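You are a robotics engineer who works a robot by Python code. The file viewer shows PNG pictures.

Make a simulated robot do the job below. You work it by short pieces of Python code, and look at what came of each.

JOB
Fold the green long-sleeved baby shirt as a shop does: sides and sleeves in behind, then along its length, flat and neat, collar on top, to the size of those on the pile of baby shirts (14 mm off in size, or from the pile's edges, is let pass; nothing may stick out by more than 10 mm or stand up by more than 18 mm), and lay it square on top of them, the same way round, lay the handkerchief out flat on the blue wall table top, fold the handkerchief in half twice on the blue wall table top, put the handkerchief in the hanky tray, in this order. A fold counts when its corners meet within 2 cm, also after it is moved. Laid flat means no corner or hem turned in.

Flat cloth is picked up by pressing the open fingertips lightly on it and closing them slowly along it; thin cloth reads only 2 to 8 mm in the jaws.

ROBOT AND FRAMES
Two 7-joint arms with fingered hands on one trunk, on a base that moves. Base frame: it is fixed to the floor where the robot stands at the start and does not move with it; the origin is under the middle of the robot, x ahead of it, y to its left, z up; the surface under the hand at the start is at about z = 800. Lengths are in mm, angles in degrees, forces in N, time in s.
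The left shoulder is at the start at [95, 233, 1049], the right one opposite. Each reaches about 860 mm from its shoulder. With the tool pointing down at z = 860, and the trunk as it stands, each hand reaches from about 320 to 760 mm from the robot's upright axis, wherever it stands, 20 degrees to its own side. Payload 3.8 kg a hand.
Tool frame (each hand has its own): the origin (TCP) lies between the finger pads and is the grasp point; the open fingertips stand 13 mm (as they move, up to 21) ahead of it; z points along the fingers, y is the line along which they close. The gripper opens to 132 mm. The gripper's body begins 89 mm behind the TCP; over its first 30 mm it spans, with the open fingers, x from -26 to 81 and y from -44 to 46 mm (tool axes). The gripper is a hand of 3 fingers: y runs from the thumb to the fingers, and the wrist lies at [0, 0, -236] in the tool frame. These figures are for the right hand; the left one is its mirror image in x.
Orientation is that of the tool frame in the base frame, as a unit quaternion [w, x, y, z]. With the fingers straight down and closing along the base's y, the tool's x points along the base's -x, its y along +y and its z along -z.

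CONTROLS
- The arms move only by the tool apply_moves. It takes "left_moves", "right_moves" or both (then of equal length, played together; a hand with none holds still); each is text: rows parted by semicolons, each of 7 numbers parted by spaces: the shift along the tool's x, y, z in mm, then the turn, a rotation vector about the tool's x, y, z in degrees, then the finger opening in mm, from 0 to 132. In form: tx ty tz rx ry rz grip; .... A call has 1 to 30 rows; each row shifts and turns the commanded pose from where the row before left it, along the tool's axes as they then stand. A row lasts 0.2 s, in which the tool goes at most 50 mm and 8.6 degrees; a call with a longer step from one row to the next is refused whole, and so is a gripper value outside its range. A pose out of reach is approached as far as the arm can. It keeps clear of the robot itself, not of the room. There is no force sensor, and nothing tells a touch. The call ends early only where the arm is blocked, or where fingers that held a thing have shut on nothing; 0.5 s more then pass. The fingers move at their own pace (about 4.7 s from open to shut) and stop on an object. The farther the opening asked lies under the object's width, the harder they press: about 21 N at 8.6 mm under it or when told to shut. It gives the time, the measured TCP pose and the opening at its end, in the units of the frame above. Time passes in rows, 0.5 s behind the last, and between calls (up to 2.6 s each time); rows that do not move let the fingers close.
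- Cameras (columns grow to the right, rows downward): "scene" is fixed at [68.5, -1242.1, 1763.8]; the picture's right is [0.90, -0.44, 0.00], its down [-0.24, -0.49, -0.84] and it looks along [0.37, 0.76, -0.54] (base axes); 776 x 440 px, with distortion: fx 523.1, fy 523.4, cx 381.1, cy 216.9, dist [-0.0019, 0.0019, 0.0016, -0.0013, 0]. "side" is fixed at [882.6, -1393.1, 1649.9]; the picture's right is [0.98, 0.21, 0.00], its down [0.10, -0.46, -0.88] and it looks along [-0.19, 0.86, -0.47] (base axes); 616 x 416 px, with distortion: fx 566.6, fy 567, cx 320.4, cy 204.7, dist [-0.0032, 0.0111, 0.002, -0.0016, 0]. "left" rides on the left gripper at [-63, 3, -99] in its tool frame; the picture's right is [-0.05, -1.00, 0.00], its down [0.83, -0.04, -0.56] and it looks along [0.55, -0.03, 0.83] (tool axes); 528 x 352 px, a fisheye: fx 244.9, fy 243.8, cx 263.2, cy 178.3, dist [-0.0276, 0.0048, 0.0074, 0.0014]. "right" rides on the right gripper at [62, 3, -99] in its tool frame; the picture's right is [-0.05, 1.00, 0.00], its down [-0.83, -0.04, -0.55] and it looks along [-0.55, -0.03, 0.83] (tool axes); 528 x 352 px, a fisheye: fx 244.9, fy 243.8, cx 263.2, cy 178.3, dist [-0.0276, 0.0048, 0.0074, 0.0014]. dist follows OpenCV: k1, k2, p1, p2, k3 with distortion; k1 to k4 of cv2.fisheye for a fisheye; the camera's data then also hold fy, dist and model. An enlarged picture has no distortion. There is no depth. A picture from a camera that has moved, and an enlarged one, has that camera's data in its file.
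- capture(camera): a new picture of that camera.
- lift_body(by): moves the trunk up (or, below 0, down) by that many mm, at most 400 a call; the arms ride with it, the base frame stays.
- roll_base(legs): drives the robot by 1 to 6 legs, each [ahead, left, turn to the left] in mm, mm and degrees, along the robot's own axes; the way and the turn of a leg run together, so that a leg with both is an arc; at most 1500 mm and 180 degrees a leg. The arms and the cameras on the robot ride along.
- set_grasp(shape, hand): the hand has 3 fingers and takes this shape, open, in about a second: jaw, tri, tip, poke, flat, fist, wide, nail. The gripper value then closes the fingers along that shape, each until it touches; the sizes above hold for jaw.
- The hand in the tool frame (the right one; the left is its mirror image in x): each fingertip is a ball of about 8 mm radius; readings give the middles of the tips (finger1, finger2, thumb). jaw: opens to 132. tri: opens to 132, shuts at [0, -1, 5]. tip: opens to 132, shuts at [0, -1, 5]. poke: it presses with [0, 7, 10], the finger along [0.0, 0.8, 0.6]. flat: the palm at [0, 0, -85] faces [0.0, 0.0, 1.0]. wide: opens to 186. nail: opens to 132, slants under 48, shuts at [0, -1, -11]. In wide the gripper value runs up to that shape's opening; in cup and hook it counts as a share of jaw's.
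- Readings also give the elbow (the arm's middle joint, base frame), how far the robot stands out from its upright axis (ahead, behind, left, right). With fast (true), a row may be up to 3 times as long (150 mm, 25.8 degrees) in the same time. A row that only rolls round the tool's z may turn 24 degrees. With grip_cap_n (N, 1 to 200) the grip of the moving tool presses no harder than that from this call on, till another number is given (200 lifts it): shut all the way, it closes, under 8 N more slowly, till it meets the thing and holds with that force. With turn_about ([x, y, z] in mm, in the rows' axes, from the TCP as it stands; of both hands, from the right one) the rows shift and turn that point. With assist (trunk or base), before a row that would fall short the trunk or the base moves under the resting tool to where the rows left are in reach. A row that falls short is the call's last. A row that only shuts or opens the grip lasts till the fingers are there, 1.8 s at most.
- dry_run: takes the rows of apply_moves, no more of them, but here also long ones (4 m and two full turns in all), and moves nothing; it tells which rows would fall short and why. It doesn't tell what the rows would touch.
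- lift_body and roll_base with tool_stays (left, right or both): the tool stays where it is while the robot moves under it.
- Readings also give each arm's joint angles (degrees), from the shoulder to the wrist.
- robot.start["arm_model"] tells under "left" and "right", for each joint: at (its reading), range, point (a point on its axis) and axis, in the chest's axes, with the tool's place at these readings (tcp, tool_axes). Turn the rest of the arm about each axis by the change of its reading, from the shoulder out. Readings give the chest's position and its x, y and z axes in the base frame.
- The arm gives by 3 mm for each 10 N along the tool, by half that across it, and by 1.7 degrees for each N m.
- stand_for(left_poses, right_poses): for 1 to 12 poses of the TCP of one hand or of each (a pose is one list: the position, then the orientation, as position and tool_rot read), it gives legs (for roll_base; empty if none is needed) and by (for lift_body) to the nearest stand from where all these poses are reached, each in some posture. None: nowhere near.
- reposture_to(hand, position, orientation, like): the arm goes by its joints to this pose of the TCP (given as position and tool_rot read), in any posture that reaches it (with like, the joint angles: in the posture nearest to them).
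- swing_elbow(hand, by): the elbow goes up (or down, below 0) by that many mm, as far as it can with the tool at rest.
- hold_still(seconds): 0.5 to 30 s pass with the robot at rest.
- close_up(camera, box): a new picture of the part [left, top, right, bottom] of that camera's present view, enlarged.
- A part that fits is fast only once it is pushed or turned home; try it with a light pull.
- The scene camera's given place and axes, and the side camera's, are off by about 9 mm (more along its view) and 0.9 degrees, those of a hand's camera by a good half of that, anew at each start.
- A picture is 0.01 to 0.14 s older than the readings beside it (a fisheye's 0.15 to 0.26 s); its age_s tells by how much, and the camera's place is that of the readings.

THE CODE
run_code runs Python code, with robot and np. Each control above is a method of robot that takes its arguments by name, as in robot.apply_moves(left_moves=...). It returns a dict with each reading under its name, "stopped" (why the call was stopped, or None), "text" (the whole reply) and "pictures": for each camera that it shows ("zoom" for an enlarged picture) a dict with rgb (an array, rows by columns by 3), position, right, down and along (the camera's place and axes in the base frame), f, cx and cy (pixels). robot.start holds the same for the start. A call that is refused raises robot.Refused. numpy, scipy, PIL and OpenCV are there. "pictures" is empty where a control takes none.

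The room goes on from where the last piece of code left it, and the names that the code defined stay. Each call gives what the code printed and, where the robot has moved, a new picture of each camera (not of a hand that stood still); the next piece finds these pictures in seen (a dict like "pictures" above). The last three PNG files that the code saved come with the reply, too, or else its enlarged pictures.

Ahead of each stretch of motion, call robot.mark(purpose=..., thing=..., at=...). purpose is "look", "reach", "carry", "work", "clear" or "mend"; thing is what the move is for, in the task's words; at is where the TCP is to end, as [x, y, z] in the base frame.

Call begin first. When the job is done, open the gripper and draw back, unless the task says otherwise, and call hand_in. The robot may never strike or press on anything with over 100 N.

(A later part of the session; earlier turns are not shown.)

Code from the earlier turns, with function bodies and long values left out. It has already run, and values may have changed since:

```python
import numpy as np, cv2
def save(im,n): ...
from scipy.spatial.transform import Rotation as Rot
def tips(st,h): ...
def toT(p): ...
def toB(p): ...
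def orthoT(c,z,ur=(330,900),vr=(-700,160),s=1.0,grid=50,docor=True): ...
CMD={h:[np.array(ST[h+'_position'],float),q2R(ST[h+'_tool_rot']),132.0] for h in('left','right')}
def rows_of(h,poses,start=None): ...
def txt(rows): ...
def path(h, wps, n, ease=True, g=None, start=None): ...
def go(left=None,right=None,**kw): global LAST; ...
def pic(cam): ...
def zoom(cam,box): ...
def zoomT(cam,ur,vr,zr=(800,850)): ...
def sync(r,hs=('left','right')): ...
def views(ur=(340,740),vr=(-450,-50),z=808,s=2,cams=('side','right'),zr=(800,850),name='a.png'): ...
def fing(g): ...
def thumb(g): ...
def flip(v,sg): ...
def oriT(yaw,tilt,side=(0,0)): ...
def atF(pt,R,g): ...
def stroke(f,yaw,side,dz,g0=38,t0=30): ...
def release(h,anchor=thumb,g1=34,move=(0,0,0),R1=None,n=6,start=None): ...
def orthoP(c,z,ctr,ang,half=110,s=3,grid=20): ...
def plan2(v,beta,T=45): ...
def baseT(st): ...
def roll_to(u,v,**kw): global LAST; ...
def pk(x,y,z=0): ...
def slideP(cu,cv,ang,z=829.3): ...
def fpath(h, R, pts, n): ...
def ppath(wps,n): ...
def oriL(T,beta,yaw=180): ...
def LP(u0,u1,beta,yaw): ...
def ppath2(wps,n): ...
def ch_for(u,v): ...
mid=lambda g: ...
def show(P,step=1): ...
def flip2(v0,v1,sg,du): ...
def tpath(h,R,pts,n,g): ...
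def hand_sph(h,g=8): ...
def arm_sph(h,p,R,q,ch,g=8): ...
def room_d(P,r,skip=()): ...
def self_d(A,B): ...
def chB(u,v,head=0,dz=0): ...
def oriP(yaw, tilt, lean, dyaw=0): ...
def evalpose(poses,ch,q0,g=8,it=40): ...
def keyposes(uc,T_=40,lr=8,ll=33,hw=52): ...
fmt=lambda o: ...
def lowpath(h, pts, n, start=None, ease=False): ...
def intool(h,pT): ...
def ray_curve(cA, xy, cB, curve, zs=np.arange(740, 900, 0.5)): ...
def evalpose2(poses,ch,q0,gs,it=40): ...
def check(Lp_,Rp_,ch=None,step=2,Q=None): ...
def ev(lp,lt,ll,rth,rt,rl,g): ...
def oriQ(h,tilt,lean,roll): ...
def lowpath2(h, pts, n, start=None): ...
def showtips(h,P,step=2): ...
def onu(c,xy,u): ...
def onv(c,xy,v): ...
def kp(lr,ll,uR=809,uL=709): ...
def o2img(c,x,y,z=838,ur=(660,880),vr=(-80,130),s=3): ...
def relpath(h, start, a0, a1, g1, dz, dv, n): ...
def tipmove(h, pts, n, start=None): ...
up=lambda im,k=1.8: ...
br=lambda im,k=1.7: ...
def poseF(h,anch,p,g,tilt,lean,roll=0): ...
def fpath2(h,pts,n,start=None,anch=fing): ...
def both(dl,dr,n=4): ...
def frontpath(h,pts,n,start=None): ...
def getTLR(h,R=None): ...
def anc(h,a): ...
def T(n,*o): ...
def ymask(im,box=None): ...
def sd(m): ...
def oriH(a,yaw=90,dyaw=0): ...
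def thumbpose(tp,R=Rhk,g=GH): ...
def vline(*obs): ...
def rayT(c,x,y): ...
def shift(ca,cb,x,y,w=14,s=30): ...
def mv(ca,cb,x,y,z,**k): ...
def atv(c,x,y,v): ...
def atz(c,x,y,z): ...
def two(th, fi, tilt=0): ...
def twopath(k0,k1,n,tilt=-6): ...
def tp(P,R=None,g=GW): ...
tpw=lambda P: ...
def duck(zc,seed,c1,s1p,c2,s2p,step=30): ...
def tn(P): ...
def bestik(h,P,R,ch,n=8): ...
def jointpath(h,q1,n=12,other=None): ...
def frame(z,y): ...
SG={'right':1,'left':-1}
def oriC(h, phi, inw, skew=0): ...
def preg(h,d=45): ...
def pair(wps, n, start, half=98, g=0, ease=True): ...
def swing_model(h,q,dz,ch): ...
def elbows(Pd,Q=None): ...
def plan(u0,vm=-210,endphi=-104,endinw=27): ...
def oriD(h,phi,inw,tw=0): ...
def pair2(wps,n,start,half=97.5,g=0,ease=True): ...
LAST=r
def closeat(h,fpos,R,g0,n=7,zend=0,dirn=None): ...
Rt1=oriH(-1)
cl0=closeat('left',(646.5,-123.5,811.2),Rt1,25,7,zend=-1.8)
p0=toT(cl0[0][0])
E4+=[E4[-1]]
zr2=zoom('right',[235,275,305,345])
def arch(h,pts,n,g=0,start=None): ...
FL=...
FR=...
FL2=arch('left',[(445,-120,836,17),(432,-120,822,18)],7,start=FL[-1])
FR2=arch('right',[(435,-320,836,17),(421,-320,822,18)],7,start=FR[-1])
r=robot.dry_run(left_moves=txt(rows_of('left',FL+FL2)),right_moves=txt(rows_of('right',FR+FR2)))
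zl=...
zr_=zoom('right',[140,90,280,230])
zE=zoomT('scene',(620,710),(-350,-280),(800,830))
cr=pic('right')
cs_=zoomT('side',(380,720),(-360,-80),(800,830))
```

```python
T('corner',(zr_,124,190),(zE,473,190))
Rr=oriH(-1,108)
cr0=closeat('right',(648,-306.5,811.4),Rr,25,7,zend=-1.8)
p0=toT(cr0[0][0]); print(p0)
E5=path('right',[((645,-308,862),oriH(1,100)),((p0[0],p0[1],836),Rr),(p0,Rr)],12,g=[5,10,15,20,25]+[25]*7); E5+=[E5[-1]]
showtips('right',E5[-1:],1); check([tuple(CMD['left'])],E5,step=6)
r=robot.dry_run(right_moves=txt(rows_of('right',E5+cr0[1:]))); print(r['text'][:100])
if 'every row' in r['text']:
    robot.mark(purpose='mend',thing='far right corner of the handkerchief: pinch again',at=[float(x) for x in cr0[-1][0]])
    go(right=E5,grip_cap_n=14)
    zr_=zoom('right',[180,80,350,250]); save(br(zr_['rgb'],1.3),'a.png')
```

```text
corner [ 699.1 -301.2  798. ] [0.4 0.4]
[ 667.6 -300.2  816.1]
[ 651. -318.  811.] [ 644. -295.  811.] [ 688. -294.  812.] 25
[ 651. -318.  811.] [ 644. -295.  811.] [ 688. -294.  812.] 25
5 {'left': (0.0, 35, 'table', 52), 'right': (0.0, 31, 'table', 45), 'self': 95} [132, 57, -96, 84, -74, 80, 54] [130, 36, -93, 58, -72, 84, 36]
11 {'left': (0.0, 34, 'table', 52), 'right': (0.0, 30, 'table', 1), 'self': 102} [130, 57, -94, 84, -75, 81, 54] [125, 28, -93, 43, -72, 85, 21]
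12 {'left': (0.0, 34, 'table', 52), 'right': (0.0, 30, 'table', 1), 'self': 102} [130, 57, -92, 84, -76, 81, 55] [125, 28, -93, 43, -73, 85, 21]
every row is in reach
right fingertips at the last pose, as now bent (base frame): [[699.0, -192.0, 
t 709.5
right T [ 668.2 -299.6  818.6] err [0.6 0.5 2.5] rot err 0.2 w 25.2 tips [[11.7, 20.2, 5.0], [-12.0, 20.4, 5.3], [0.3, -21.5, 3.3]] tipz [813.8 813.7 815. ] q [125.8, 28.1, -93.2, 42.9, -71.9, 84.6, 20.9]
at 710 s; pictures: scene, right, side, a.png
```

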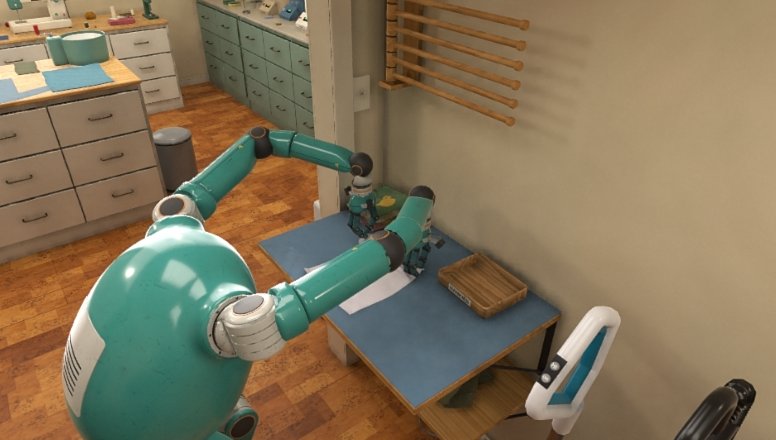

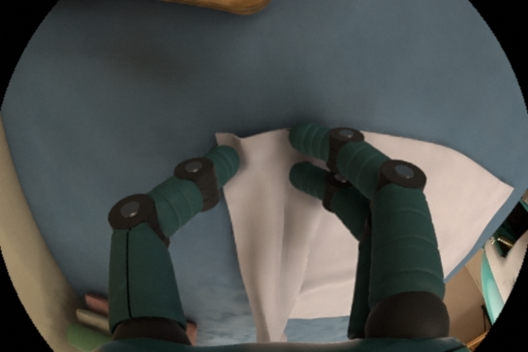

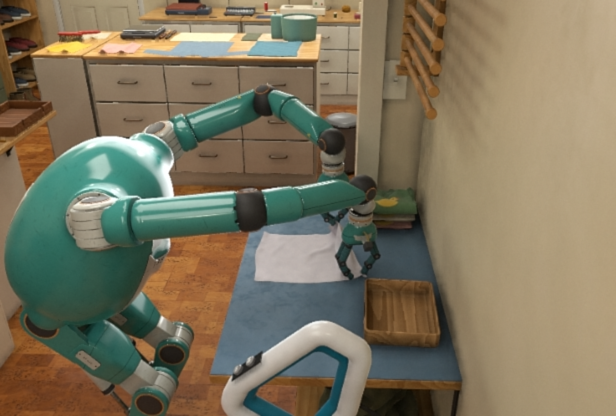

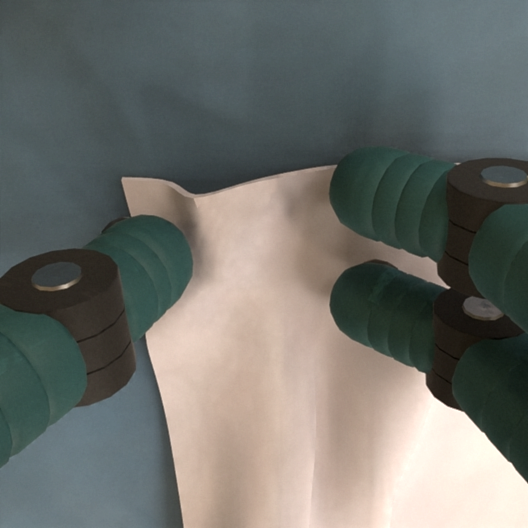

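```python
Rr=oriH(-1,108)@Rot.from_rotvec([np.radians(0),0,0]).as_matrix()
# tip the thumb down by 2 degrees about the tool's x
best=None
for s in(1,-1):
    Rx=Rr@Rot.from_rotvec([np.radians(2*s),0,0]).as_matrix(); dz=(Rx@(thumb(25)-fing(25)))[2]
    if best is None or dz<best[0]: best=(dz,Rx)
Rr=best[1]; cr0=closeat('right',(648,-306,811.6),Rr,25,7,zend=-1.8)
go(right=cr0+[cr0[-1]]*3,grip_cap_n=14)
zr_=zoom('right',[180,80,350,250]); save(br(zr_['rgb'],1.3),'a.png')
zs=zoomT('side',(610,700),(-340,-280),(800,850)); save(br(zs['rgb'],1.2),'c.png')
```

```text
t 712.1
right T [ 652.9 -304.9  815.8] err [ 0.9 -0.2  1.2] rot err 0.2 w 7.7 tips [[11.0, 6.0, 3.3], [-12.4, 7.0, 3.4], [-0.3, -5.8, 0.5]] tipz [812.7 812.8 815. ] q [125.7, 30.6, -93.3, 48.1, -71.5, 85.3, 23.5]
at 712 s; pictures: scene, right, side, a.png, c.png
```

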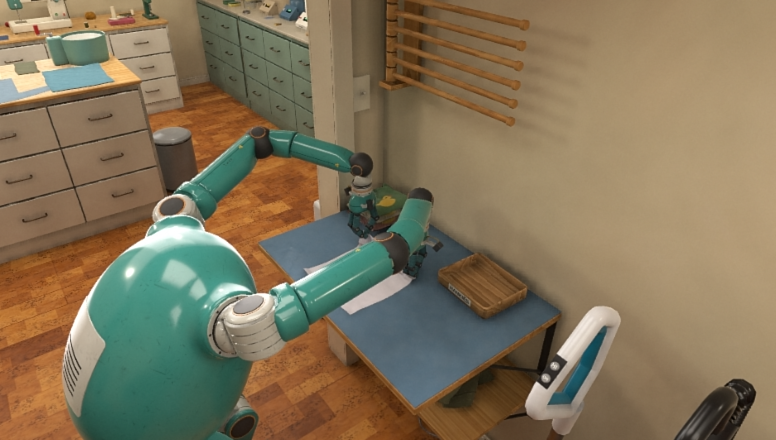

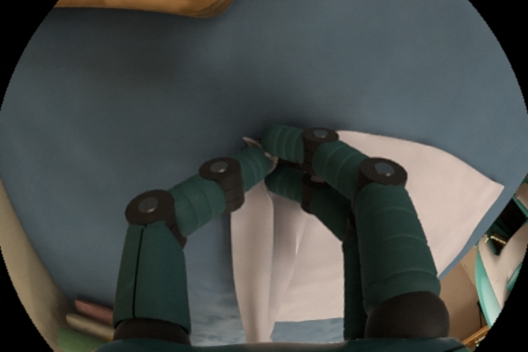

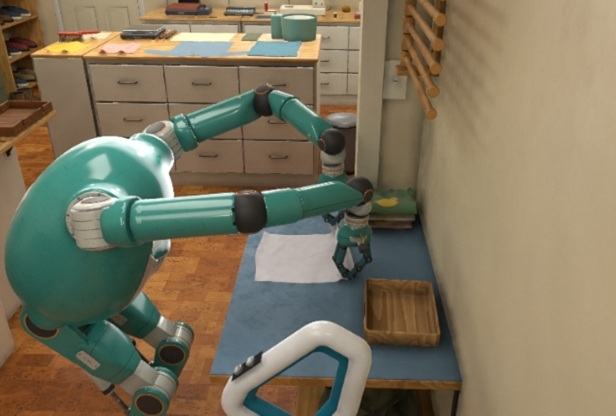

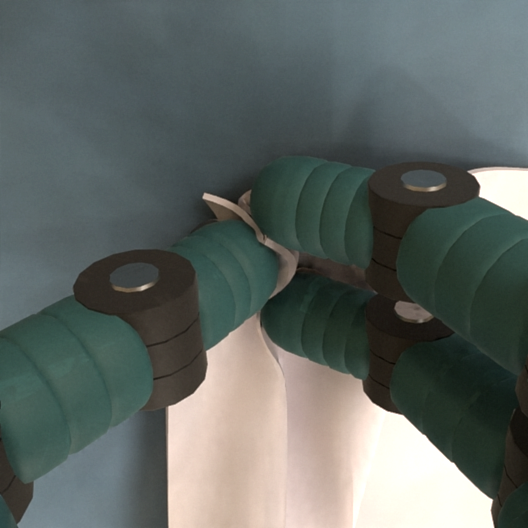

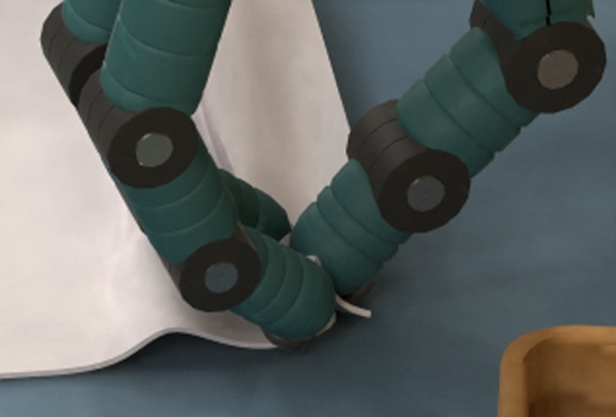

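```python
FR0=path('right',[((642,-310,836),oriH(0,100)),((612,-319,866),oriH(3))],8,g=0)
FL=arch('left',[(575,-121,895,6),(540,-120,906,9),(505,-119.5,891,12),(472,-119,860,15)],16)
FR=arch('right',[(577,-319.5,895,6),(542,-320,906,9),(507,-320,891,12),(474,-320,860,15)],16,start=FR0[-1])
robot.mark(purpose='work',thing='handkerchief: first fold, far corners onto near corners',at=[float(x) for x in toB((435,-320,822))])
go(left=[tuple(CMD['left'])]*8+FL,right=FR0+FR,grip_cap_n=14)
zs=zoomT('side',(380,600),(-350,-100),(800,880)); save(up(br(zs['rgb'],1.1),2),'c.png')
zl=zoom('left',[140,40,390,290]); zr_=zoom('right',[140,40,390,290]); save(np.hstack([br(zl['rgb'],1.3),br(zr_['rgb'],1.3)]),'a.png')
```

```text
t 717.3
left T [ 472.2 -119.   860.6] err [0.2 0.  0.6] rot err 0.3 w 3.4 tips [[-12.1, 5.5, 4.0], [12.3, 6.1, 3.5], [0.4, -5.4, 2.2]] tipz [855.3 855.7 859.8] q [139.1, 70.9, -100.4, 129.1, -90.3, 71.1, 87.9]
right T [ 474.5 -319.9  859.6] err [ 0.5  0.1 -0.4] rot err 0.3 w 3.6 tips [[12.3, 6.7, 4.1], [-11.8, 6.6, 4.4], [-0.3, -6.3, 1.9]] tipz [854.  853.6 859.4] q [139.2, 56.6, -97.5, 121.7, -89.4, 72.0, 93.2]
at 717 s; pictures: scene, right, left, side, c.png, a.png
```

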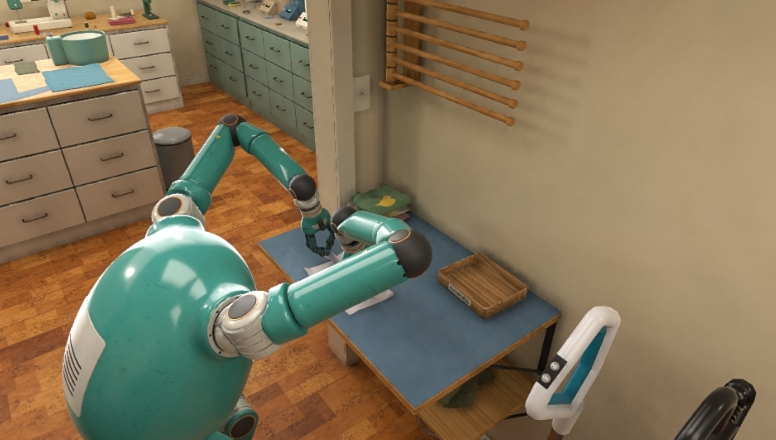

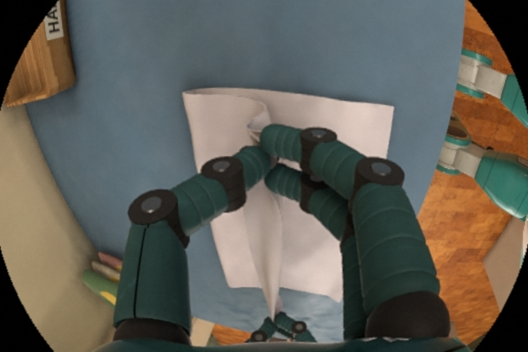

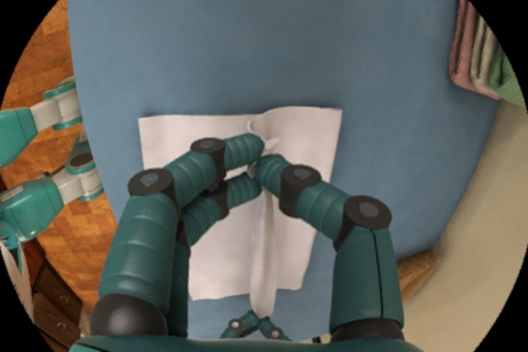

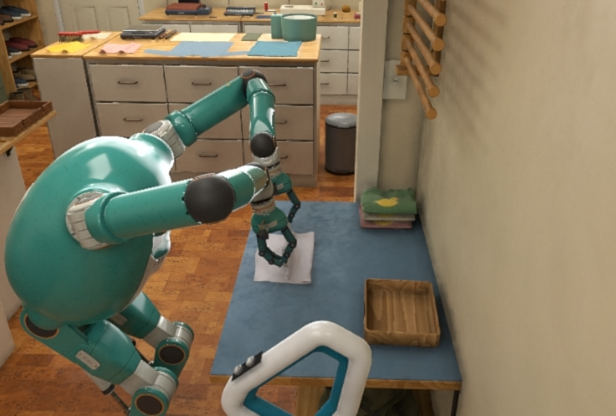

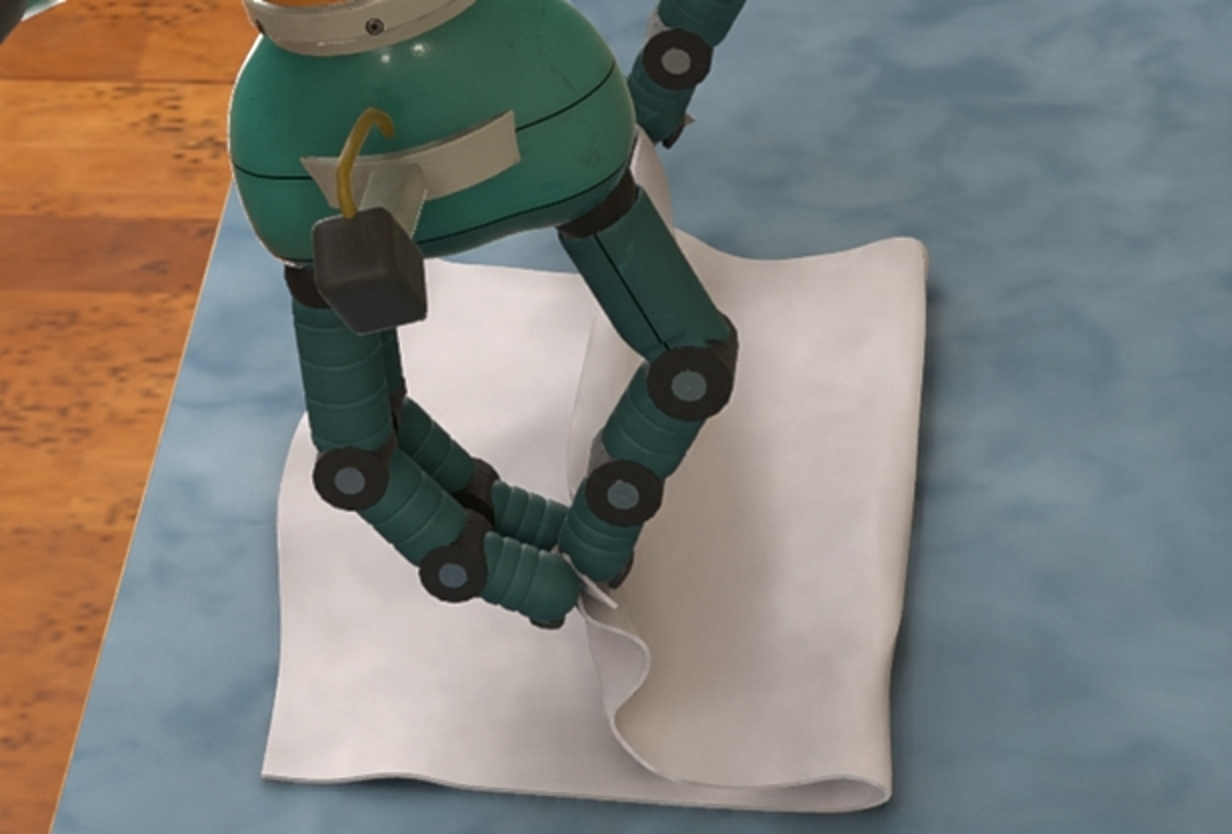

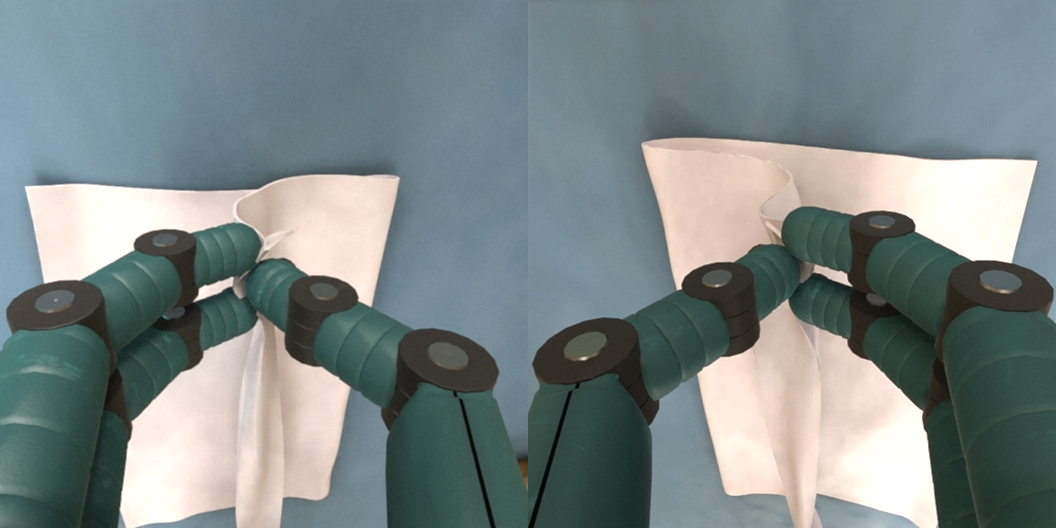

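```python
FL2=arch('left',[(449,-118.5,838,17),(435,-118,824,18)],7); FR2=arch('right',[(451,-320.5,838,17),(436,-321,824,18)],7)
go(left=FL2,right=FR2,grip_cap_n=14)
zs=zoomT('side',(385,570),(-350,-300),(800,860)); save(up(br(zs['rgb'],1.1),2),'c.png')
zl=zoom('left',[170,80,360,270]); zr_=zoom('right',[170,80,360,270]); save(np.hstack([br(zl['rgb'],1.2),br(zr_['rgb'],1.2)]),'a.png')
```

```text
t 719.1
left T [ 435.  -118.1  824.2] err [-0.  -0.1  0.2] rot err 0.5 w 3.4 tips [[-12.1, 5.5, 4.0], [12.3, 6.1, 3.5], [0.4, -5.4, 2.2]] tipz [818.8 819.  823.7] q [137.1, 69.7, -103.7, 139.3, -101.9, 70.1, 101.6]
right T [ 436.4 -320.2  824.3] err [0.4 0.8 0.3] rot err 0.2 w 3.6 tips [[12.3, 6.7, 4.1], [-11.8, 6.6, 4.4], [-0.3, -6.3, 1.9]] tipz [818.3 818.1 824.4] q [138.0, 54.8, -100.6, 131.8, -99.7, 70.6, 107.2]
at 719 s; pictures: scene, right, left, side, c.png, a.png
```

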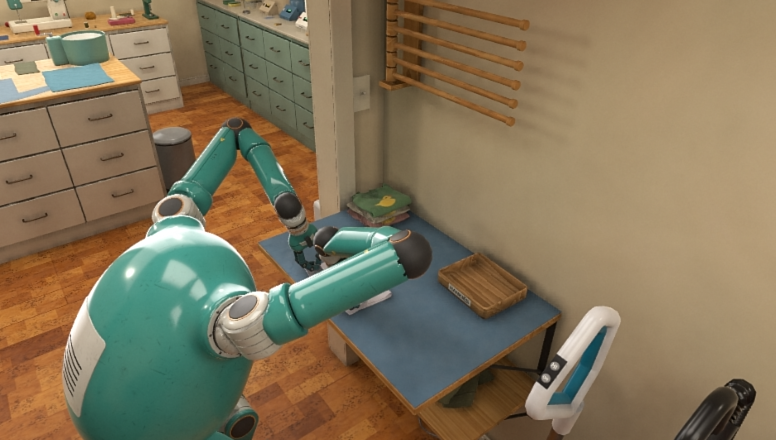

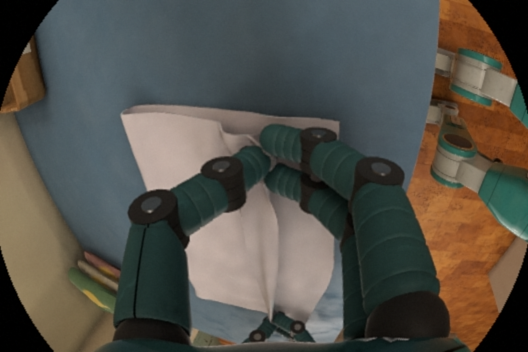

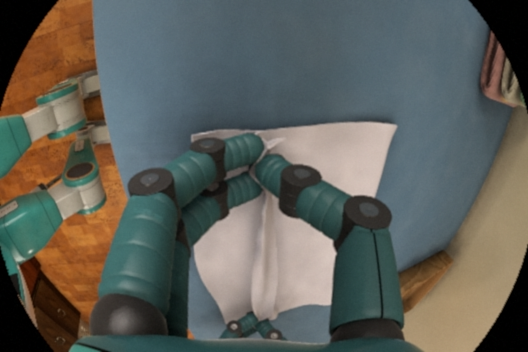

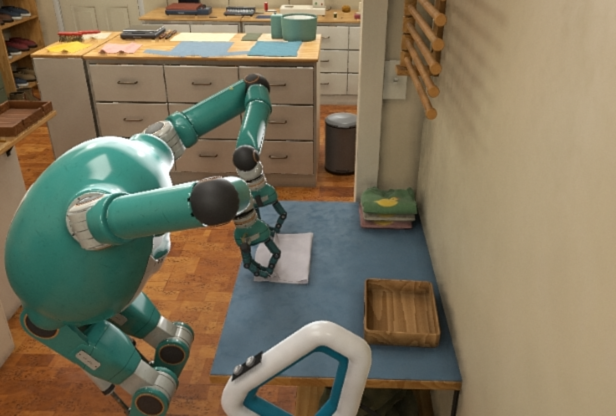

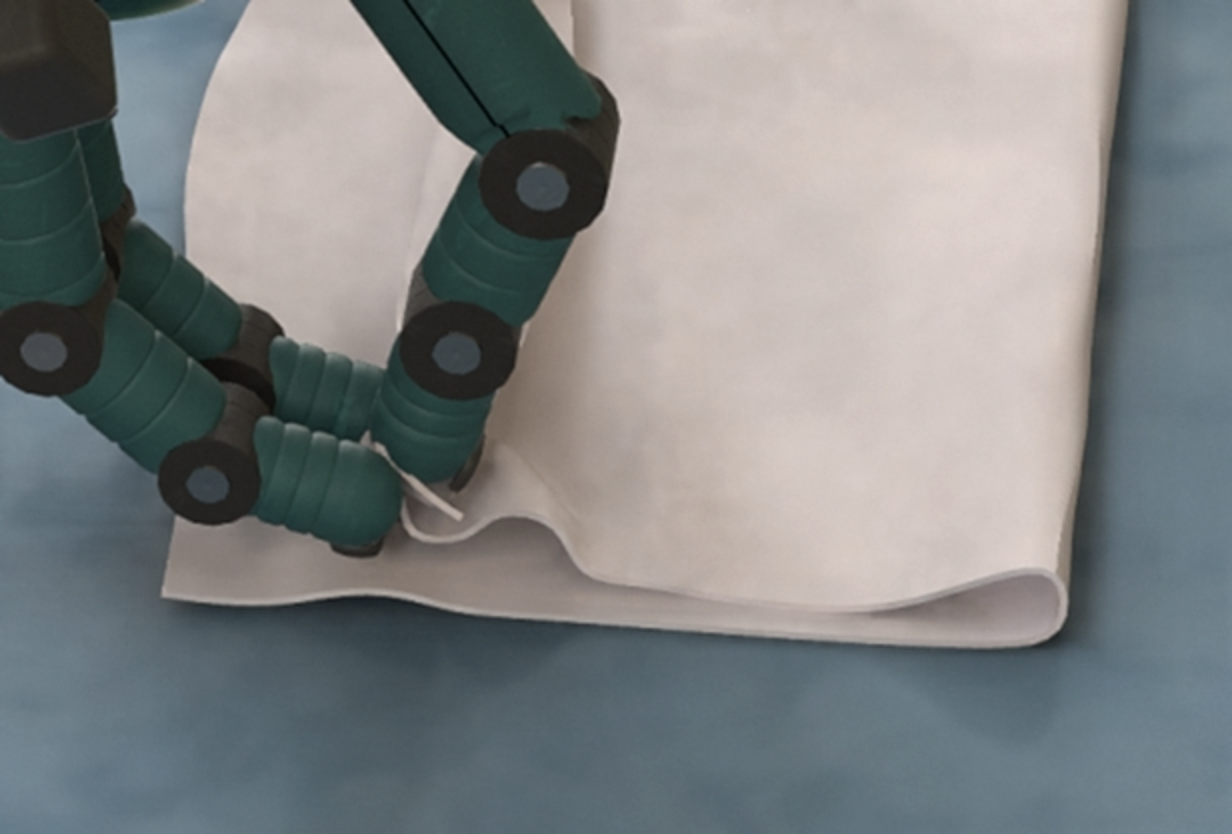

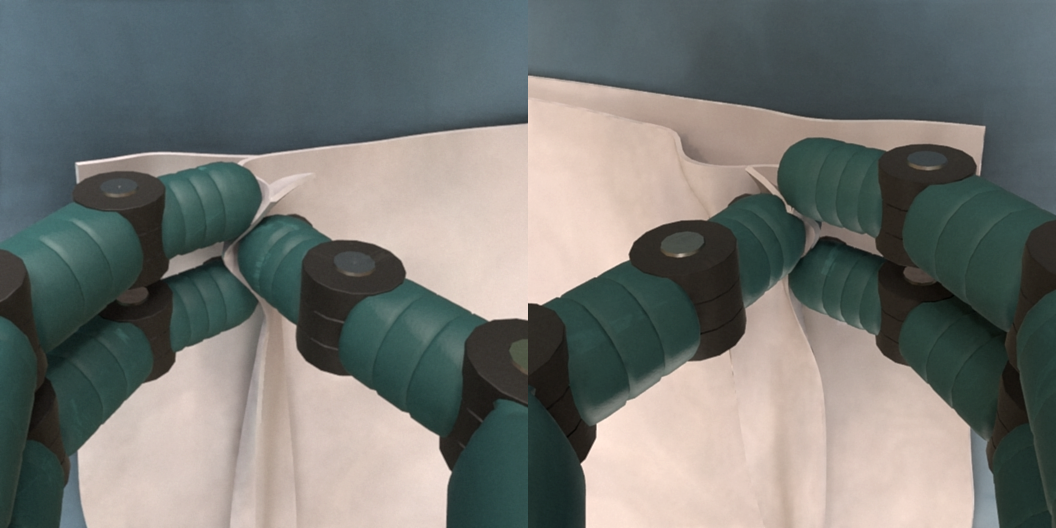

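```python
O={h:path(h,[(toT(CMD[h][0])+np.array([4,0,5]),oriH(16))],7,g=[5,9,14,18,22,26,28],ease=False) for h in SG}
for h in SG: O[h]+=[O[h][-1]]
robot.mark(purpose='clear',thing='handkerchief: let go of the folded corners',at=[float(x) for x in O['right'][-1][0]])
go(left=O['left'],right=O['right'],grip_cap_n=14)
zs=zoomT('side',(385,570),(-350,-300),(800,860)); save(up(br(zs['rgb'],1.1),2),'c.png')
zl=zoom('left',[170,80,360,270]); zr_=zoom('right',[170,80,360,270]); save(np.hstack([br(zl['rgb'],1.2),br(zr_['rgb'],1.2)]),'a.png')
```

```text
t 721.0
left T [ 438.9 -118.   829.6] err [-0.1 -0.   0.6] rot err 0.4 w 28.1 tips [[-11.9, 21.5, 4.7], [11.7, 22.0, 5.0], [0.1, -22.7, 3.6]] tipz [819.3 818.8 832.3] q [137.5, 70.1, -102.9, 137.1, -97.9, 70.0, 98.0]
right T [ 440.2 -320.3  828.6] err [ 0.2  0.7 -0.4] rot err 0.4 w 27.6 tips [[12.4, 21.6, 4.7], [-11.4, 22.3, 5.9], [-0.6, -22.8, 4.0]] tipz [818.1 816.9 831. ] q [137.9, 55.7, -99.7, 129.8, -96.2, 70.2, 103.4]
at 721 s; pictures: scene, right, left, side, c.png, a.png
```

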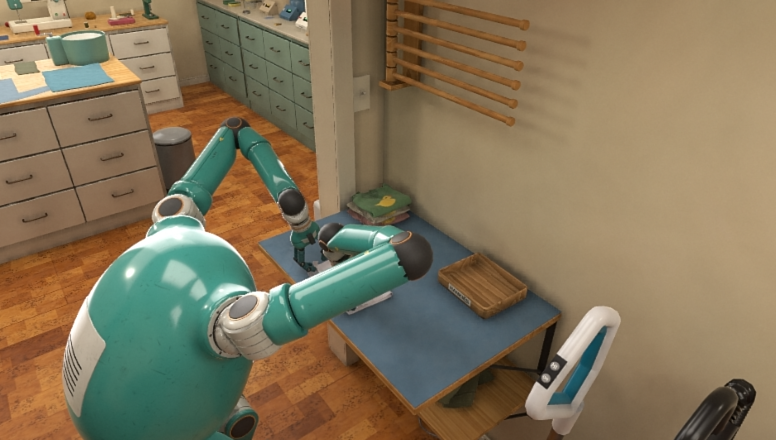

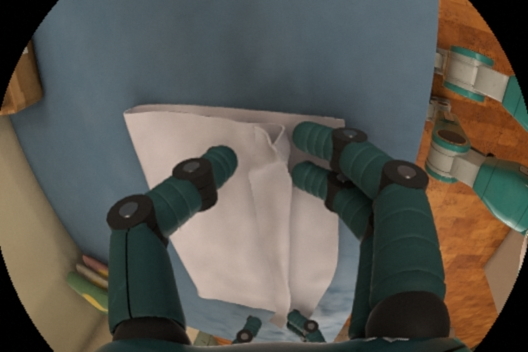

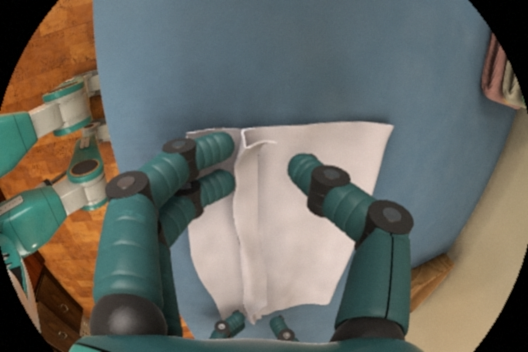

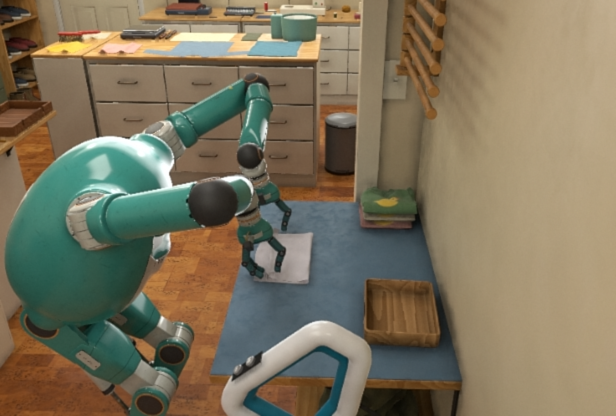

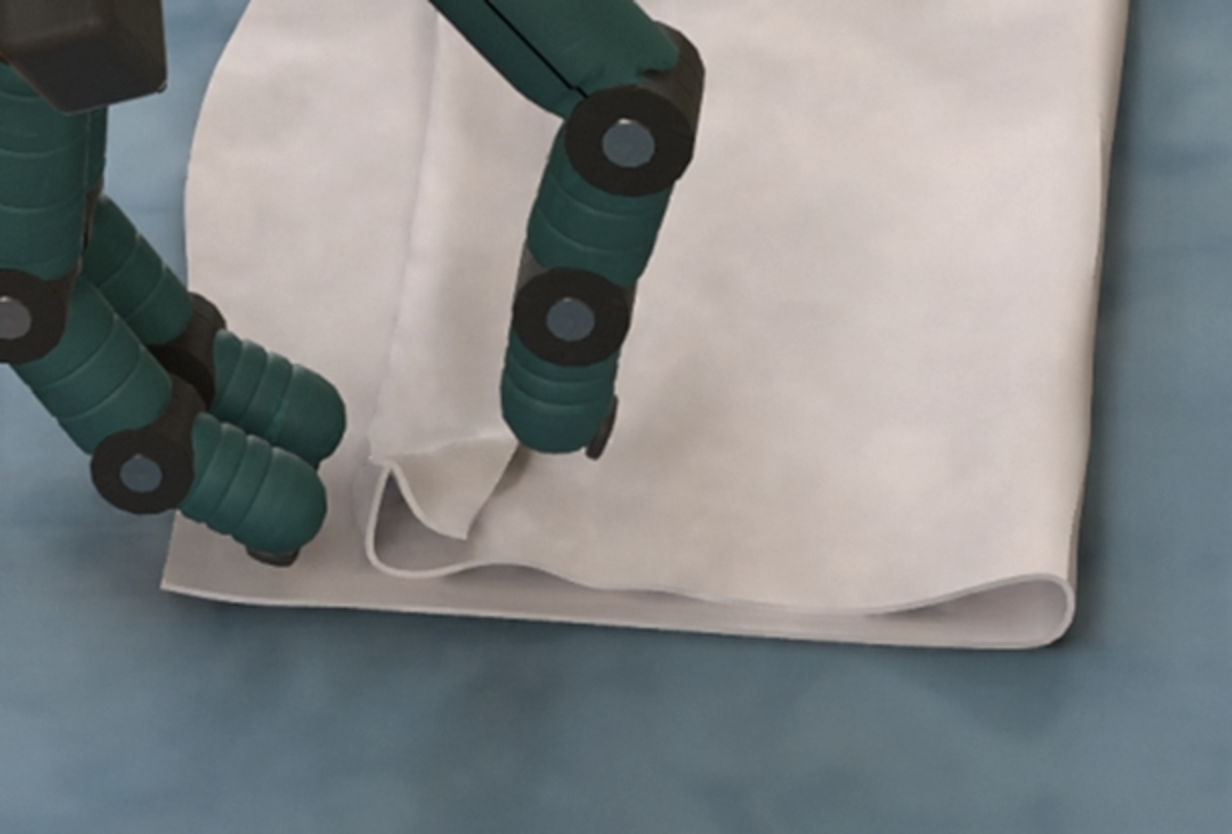

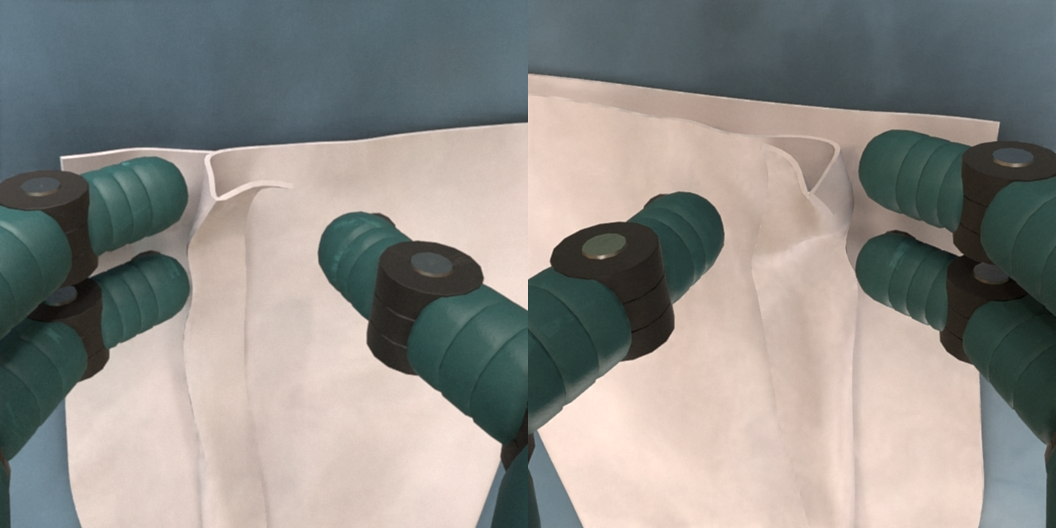

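```python
VS={'left':-117.5,'right':-316.5}
def two2(h,tu,tz,fu,fz,v=None):
    v=VS[h] if v is None else v
    p,R,g=two((tu,v,tz),(fu,v,fz+0.8),0); return p,R,g
S0={}
for h in SG:
    a=two2(h,524,840,470,843); b=two2(h,524,813.5,470,818)
    S0[h]=path(h,[(toT(CMD[h][0])+np.array([6,0,20]),oriH(10)),(toT(a[0])+np.array([-22,0,6]),oriH(2)),(toT(a[0]),a[1]),(toT(b[0]),b[1])],15,g=list(np.linspace(28,b[2],5))+[b[2]]*10); S0[h]+=[S0[h][-1]]
showtips('right',S0['right'],2)
robot.mark(purpose='work',thing='handkerchief: smooth the hooked hem out onto the lower corners',at=[float(x) for x in toB((458,-316,822))])
go(left=S0['left'],right=S0['right'],grip_cap_n=14)
for h in SG: print(np.round(toT(tips(LAST,h)),1).tolist())
zs=zoomT('side',(385,570),(-350,-300),(800,860)); save(up(br(zs['rgb'],1.1),2),'c.png')
```

```text
[ 420. -333.  821.] [ 420. -309.  821.] [ 463. -321.  834.] 28
[ 419. -333.  832.] [ 419. -309.  832.] [ 468. -321.  844.] 32
[ 423. -333.  841.] [ 423. -309.  841.] [ 477. -321.  850.] 37
[ 439. -330.  845.] [ 439. -306.  845.] [ 493. -318.  850.] 37
[ 455. -328.  846.] [ 455. -304.  846.] [ 510. -316.  848.] 37
[ 470. -328.  843.] [ 470. -304.  843.] [ 524. -316.  841.] 37
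[ 470. -328.  829.] [ 470. -304.  829.] [ 524. -316.  825.] 37
[ 470. -328.  818.] [ 470. -304.  818.] [ 524. -316.  814.] 37
[ 470. -328.  818.] [ 470. -304.  818.] [ 524. -316.  814.] 37
t 724.6
left T [ 497.3 -117.5  820.6] err [0.2 0.  0.2] rot err 0.1 w 36.5 tips [[-12.1, 26.1, 5.0], [12.2, 26.3, 4.8], [0.1, -26.5, 3.6]] tipz [818.2 818.4 814.4] q [131.1, 63.4, -100.4, 105.8, -70.9, 74.9, 65.5]
right T [ 498.  -316.2  821.1] err [0.9 0.3 0.7] rot err 0.2 w 36.7 tips [[12.0, 26.1, 5.2], [-12.6, 26.8, 5.5], [-0.3, -27.2, 3.8]] tipz [818.5 818.2 814.7] q [130.5, 50.3, -96.3, 98.1, -70.4, 76.4, 69.7]
[[471.5, -328.3, 818.5], [470.8, -303.7, 818.2], [524.7, -315.8, 814.7]]
[[470.8, -105.4, 818.2], [470.6, -129.7, 818.4], [523.3, -117.5, 814.4]]
at 725 s; pictures: scene, right, left, side, c.png
```

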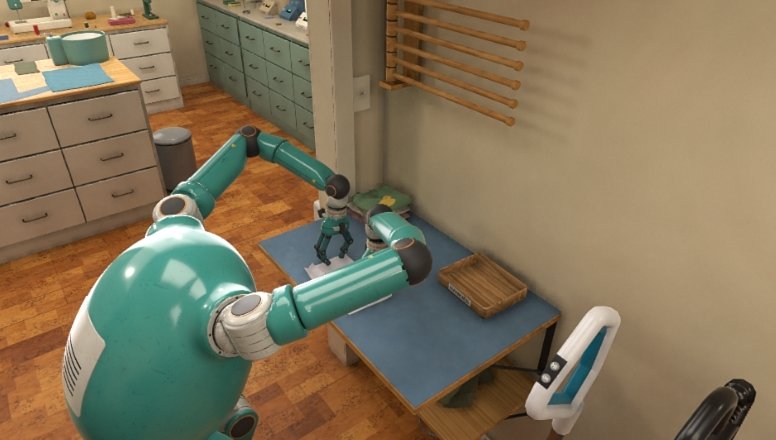

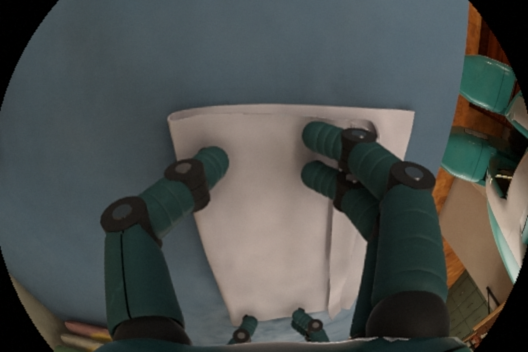

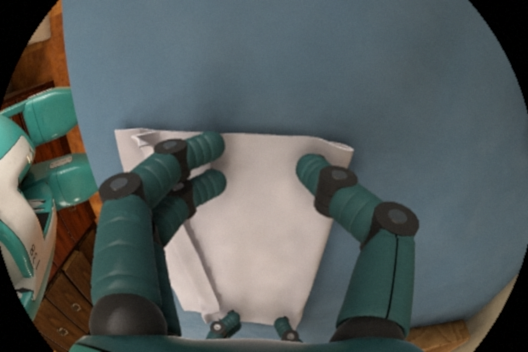

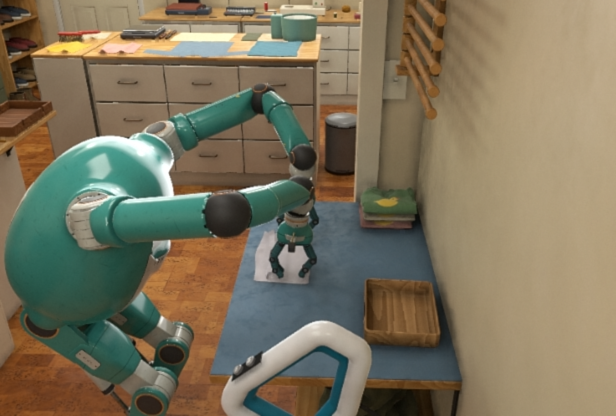

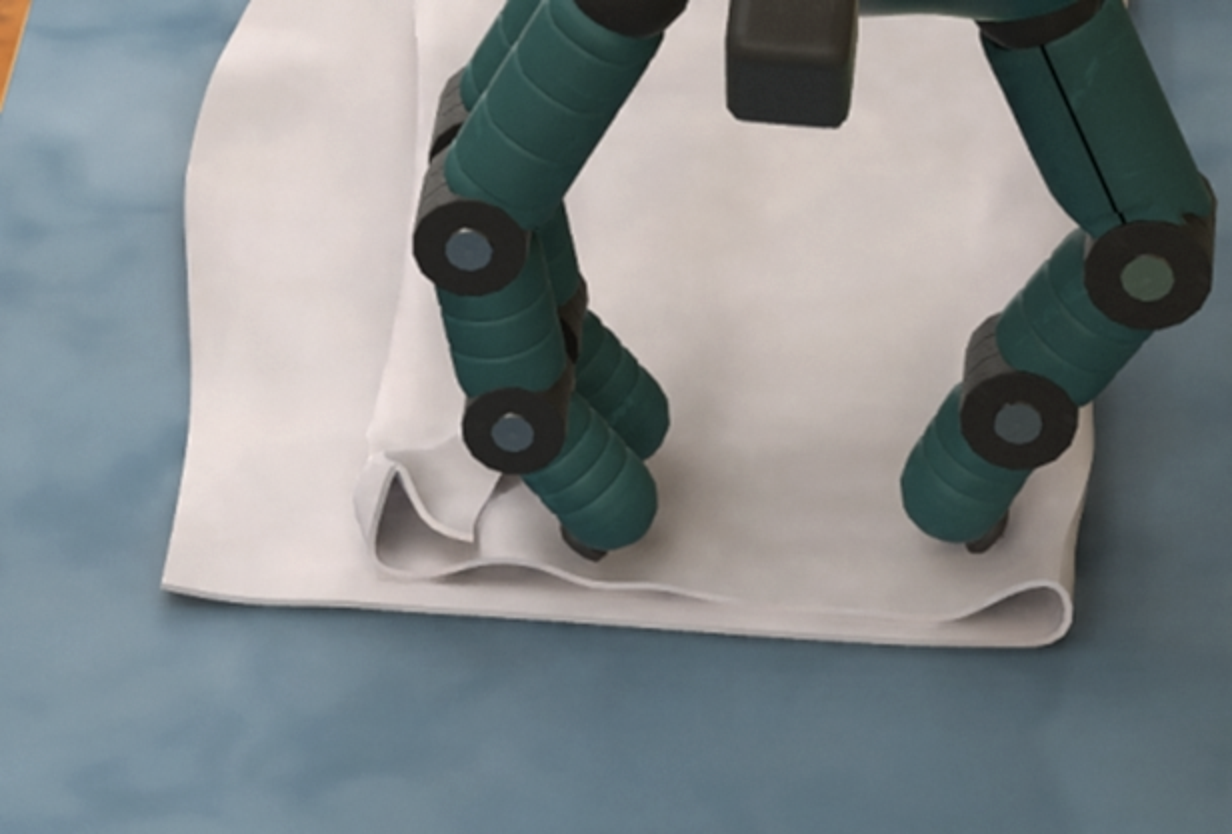

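```python
print({h:(toT(CMD[h][0]).round(1),CMD[h][2]) for h in CMD})
print(LAST['text'])
zoomT('side',(385,570),(-350,-90),(800,860))
```

```text
{'left': (array([ 497.1, -117.5,  820.4]), 36.959469219667085), 'right': (array([ 497.1, -316.5,  820.4]), 36.959469219667085)}
time: 724.6
left_position: [510.4, -23.9, 820.6]
left_tool_rot: [0.037, 0.769, -0.638, -0.032]
left_gripper_width: 36.5
left_shape: jaw
left_fingertips: [[-12.1, 26.1, 5.0], [12.2, 26.3, 4.8], [0.1, -26.5, 3.6]]
left_joint angles: [131.1, 63.4, -100.4, 105.8, -70.9, 74.9, 65.5]
left_elbow: [350.9, 202.0, 1139.1]
right_position: [547.7, -219.1, 821.1]
right_tool_rot: [0.038, 0.769, -0.637, -0.03]
right_gripper_width: 36.7
right_shape: jaw
right_fingertips: [[12.0, 26.1, 5.2], [-12.6, 26.8, 5.5], [-0.3, -27.2, 3.8]]
right_joint angles: [130.5, 50.3, -96.3, 98.1, -70.4, 76.4, 69.7]
right_elbow: [501.0, -496.0, 1129.0]
left joints allow a turn about the tool's z of: [240.0, -110.0]
right joints allow a turn about the tool's z of: [130.0, -240.0]
trunk travel left (down, up): [-338.0, 144.0]
robot x, y, heading: [57.9, -245.2, 9.4]
stands out: [560.0, 280.0, 460.0, 400.0]
chest position: [104.8, -234.7, 1038.1]
chest axes: [[0.8545, 0.1437, -0.4992], [-0.1659, 0.9862, -0.0001], [0.4923, 0.0829, 0.8665]]
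at 725 s; pictures: 1574_zoom.png
```

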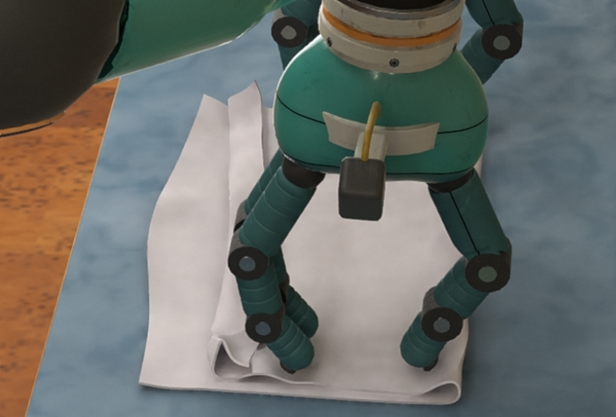

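```python
a=zoomT('side',(385,500),(-350,-300),(800,850))
b=pic('right'); c=pic('left')
save(np.hstack([b['rgb'],c['rgb']]),'h.png')
save(a['rgb'],'z.png')
for h in ('left','right'): print(h,[toT(p).round(1) for p in tips(LAST,h)])
```

```text
left [array([ 470.8, -105.4,  818.2]), array([ 470.6, -129.7,  818.4]), array([ 523.3, -117.5,  814.4])]
right [array([ 471.5, -328.3,  818.5]), array([ 470.8, -303.7,  818.2]), array([ 524.7, -315.8,  814.7])]
at 725 s; pictures: h.png, z.png
```

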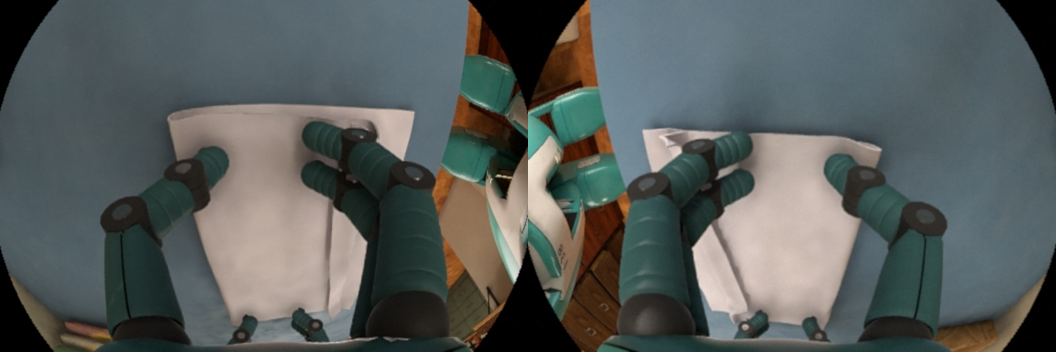

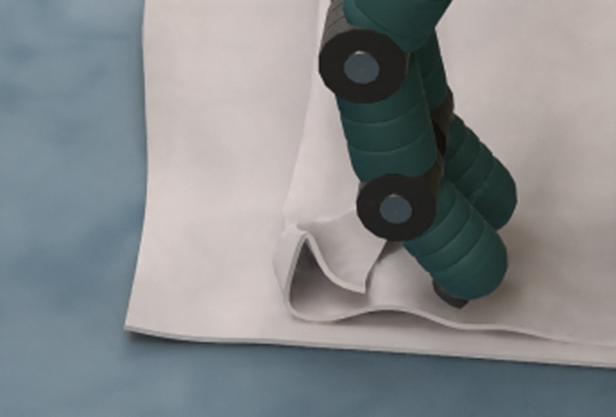

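```python
P={}
for h in ('left','right'):
    rows=[two2(h,524,812.6,470,817.2), two2(h,524,812.0,468,817.0)]
    for fu in np.linspace(464,428,9): rows.append(two2(h,524,812.0,fu,817.0))
    P[h]=rows
print([round(r[2]) for r in P['left']])
Q=check(P['left'],P['right'],step=5)
robot.mark(purpose='work',thing='handkerchief',at=[float(x) for x in P['right'][-1][0]])
r=go(left=P['left'],right=P['right'],grip_cap_n=14)
for h in ('left','right'): print(h,[toT(p).round(1) for p in tips(LAST,h)])
a=zoomT('side',(385,570),(-350,-90),(800,860)); save(a['rgb'],'z.png')
```

```text
[37, 39, 43, 47, 52, 56, 61, 65, 70, 74, 79]
4 {'left': (0.0, 35, 'table', 1), 'right': (0.0, 38, 'table', 1), 'self': 103} [129, 65, -97, 109, -74, 76, 68] [129, 51, -94, 101, -73, 77, 72]
9 {'left': (0.0, 32, 'table', 1), 'right': (0.0, 38, 'table', 1), 'self': 103} [127, 66, -95, 112, -76, 76, 71] [128, 52, -93, 105, -75, 77, 76]
10 {'left': (0.0, 31, 'table', 1), 'right': (0.0, 38, 'table', 1), 'self': 103} [126, 66, -93, 113, -77, 77, 72] [128, 52, -92, 106, -76, 77, 77]
t 727.3
left T [ 476.2 -117.1  819.7] err [0.3 0.4 0.6] rot err 0.3 w 79.7 tips [[-12.4, 47.6, 5.0], [12.0, 48.0, 6.1], [-0.8, -50.1, 4.3]] tipz [817.7 816.7 812.2] q [131.7, 65.8, -100.5, 112.8, -73.8, 72.8, 70.5]
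right T [ 476.4 -316.   819.6] err [0.5 0.5 0.5] rot err 0.3 w 80.2 tips [[11.5, 47.1, 5.9], [-11.7, 47.4, 5.1], [0.0, -53.8, 2.8]] tipz [816.3 817.2 813.8] q [131.4, 52.3, -96.6, 105.7, -73.5, 73.8, 75.9]
left [array([ 428.4, -104.6,  817.7]), array([ 427.9, -129. ,  816.7]), array([ 525.9, -116.4,  812.2])]
right [array([ 429. , -327.4,  816.3]), array([ 428.8, -304.2,  817.2]), array([ 529.9, -316. ,  813.8])]
at 727 s; pictures: scene, right, left, side, z.png
```

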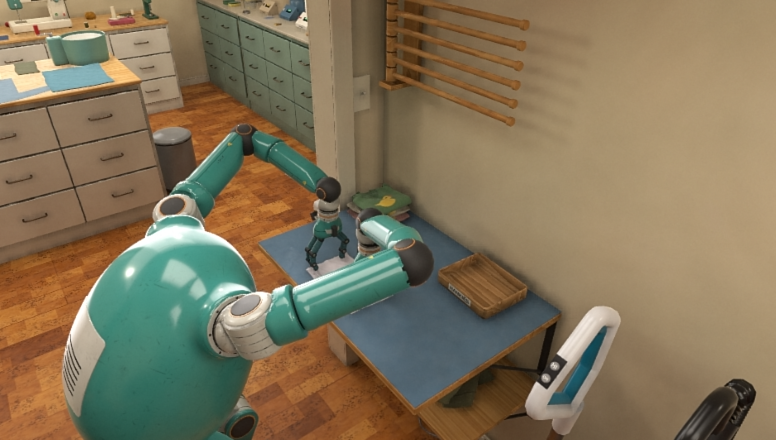

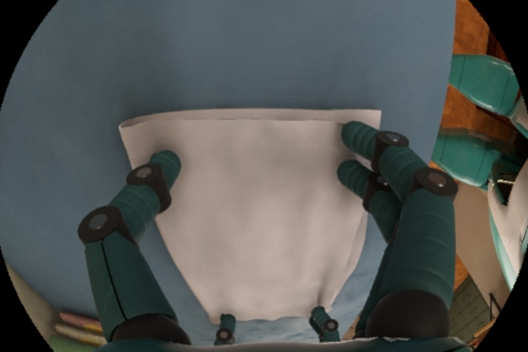

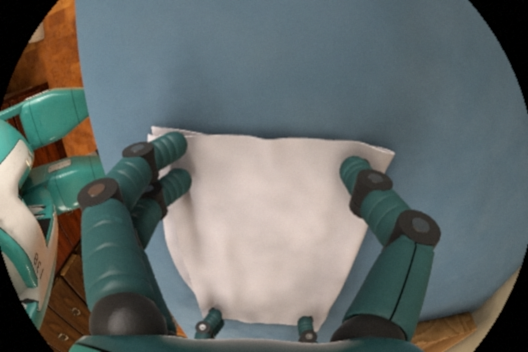

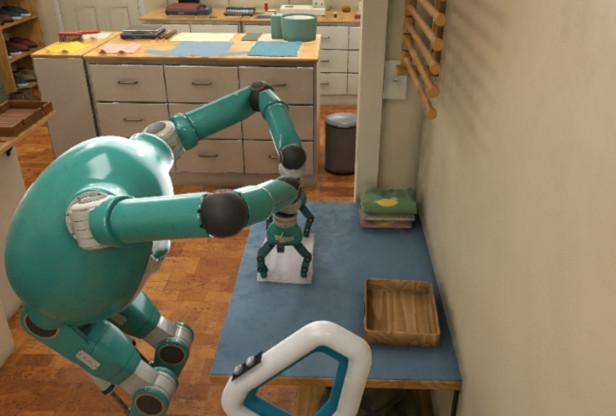

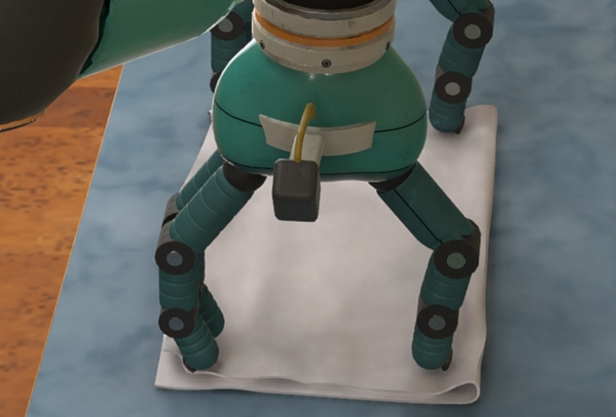

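```python
a=zoomT('side',(385,500),(-350,-300),(800,850))
b=zoom('right',[290,80,430,200]); c=zoom('left',[110,100,250,220])
save(a['rgb'],'z.png'); save(np.hstack([b['rgb'],c['rgb']]),'h.png')
cs=views((360,620),(-380,-60),z=808,s=2,cams=('side','right','left'))
```

```text
at 728 s; pictures: z.png, h.png, a.png
```

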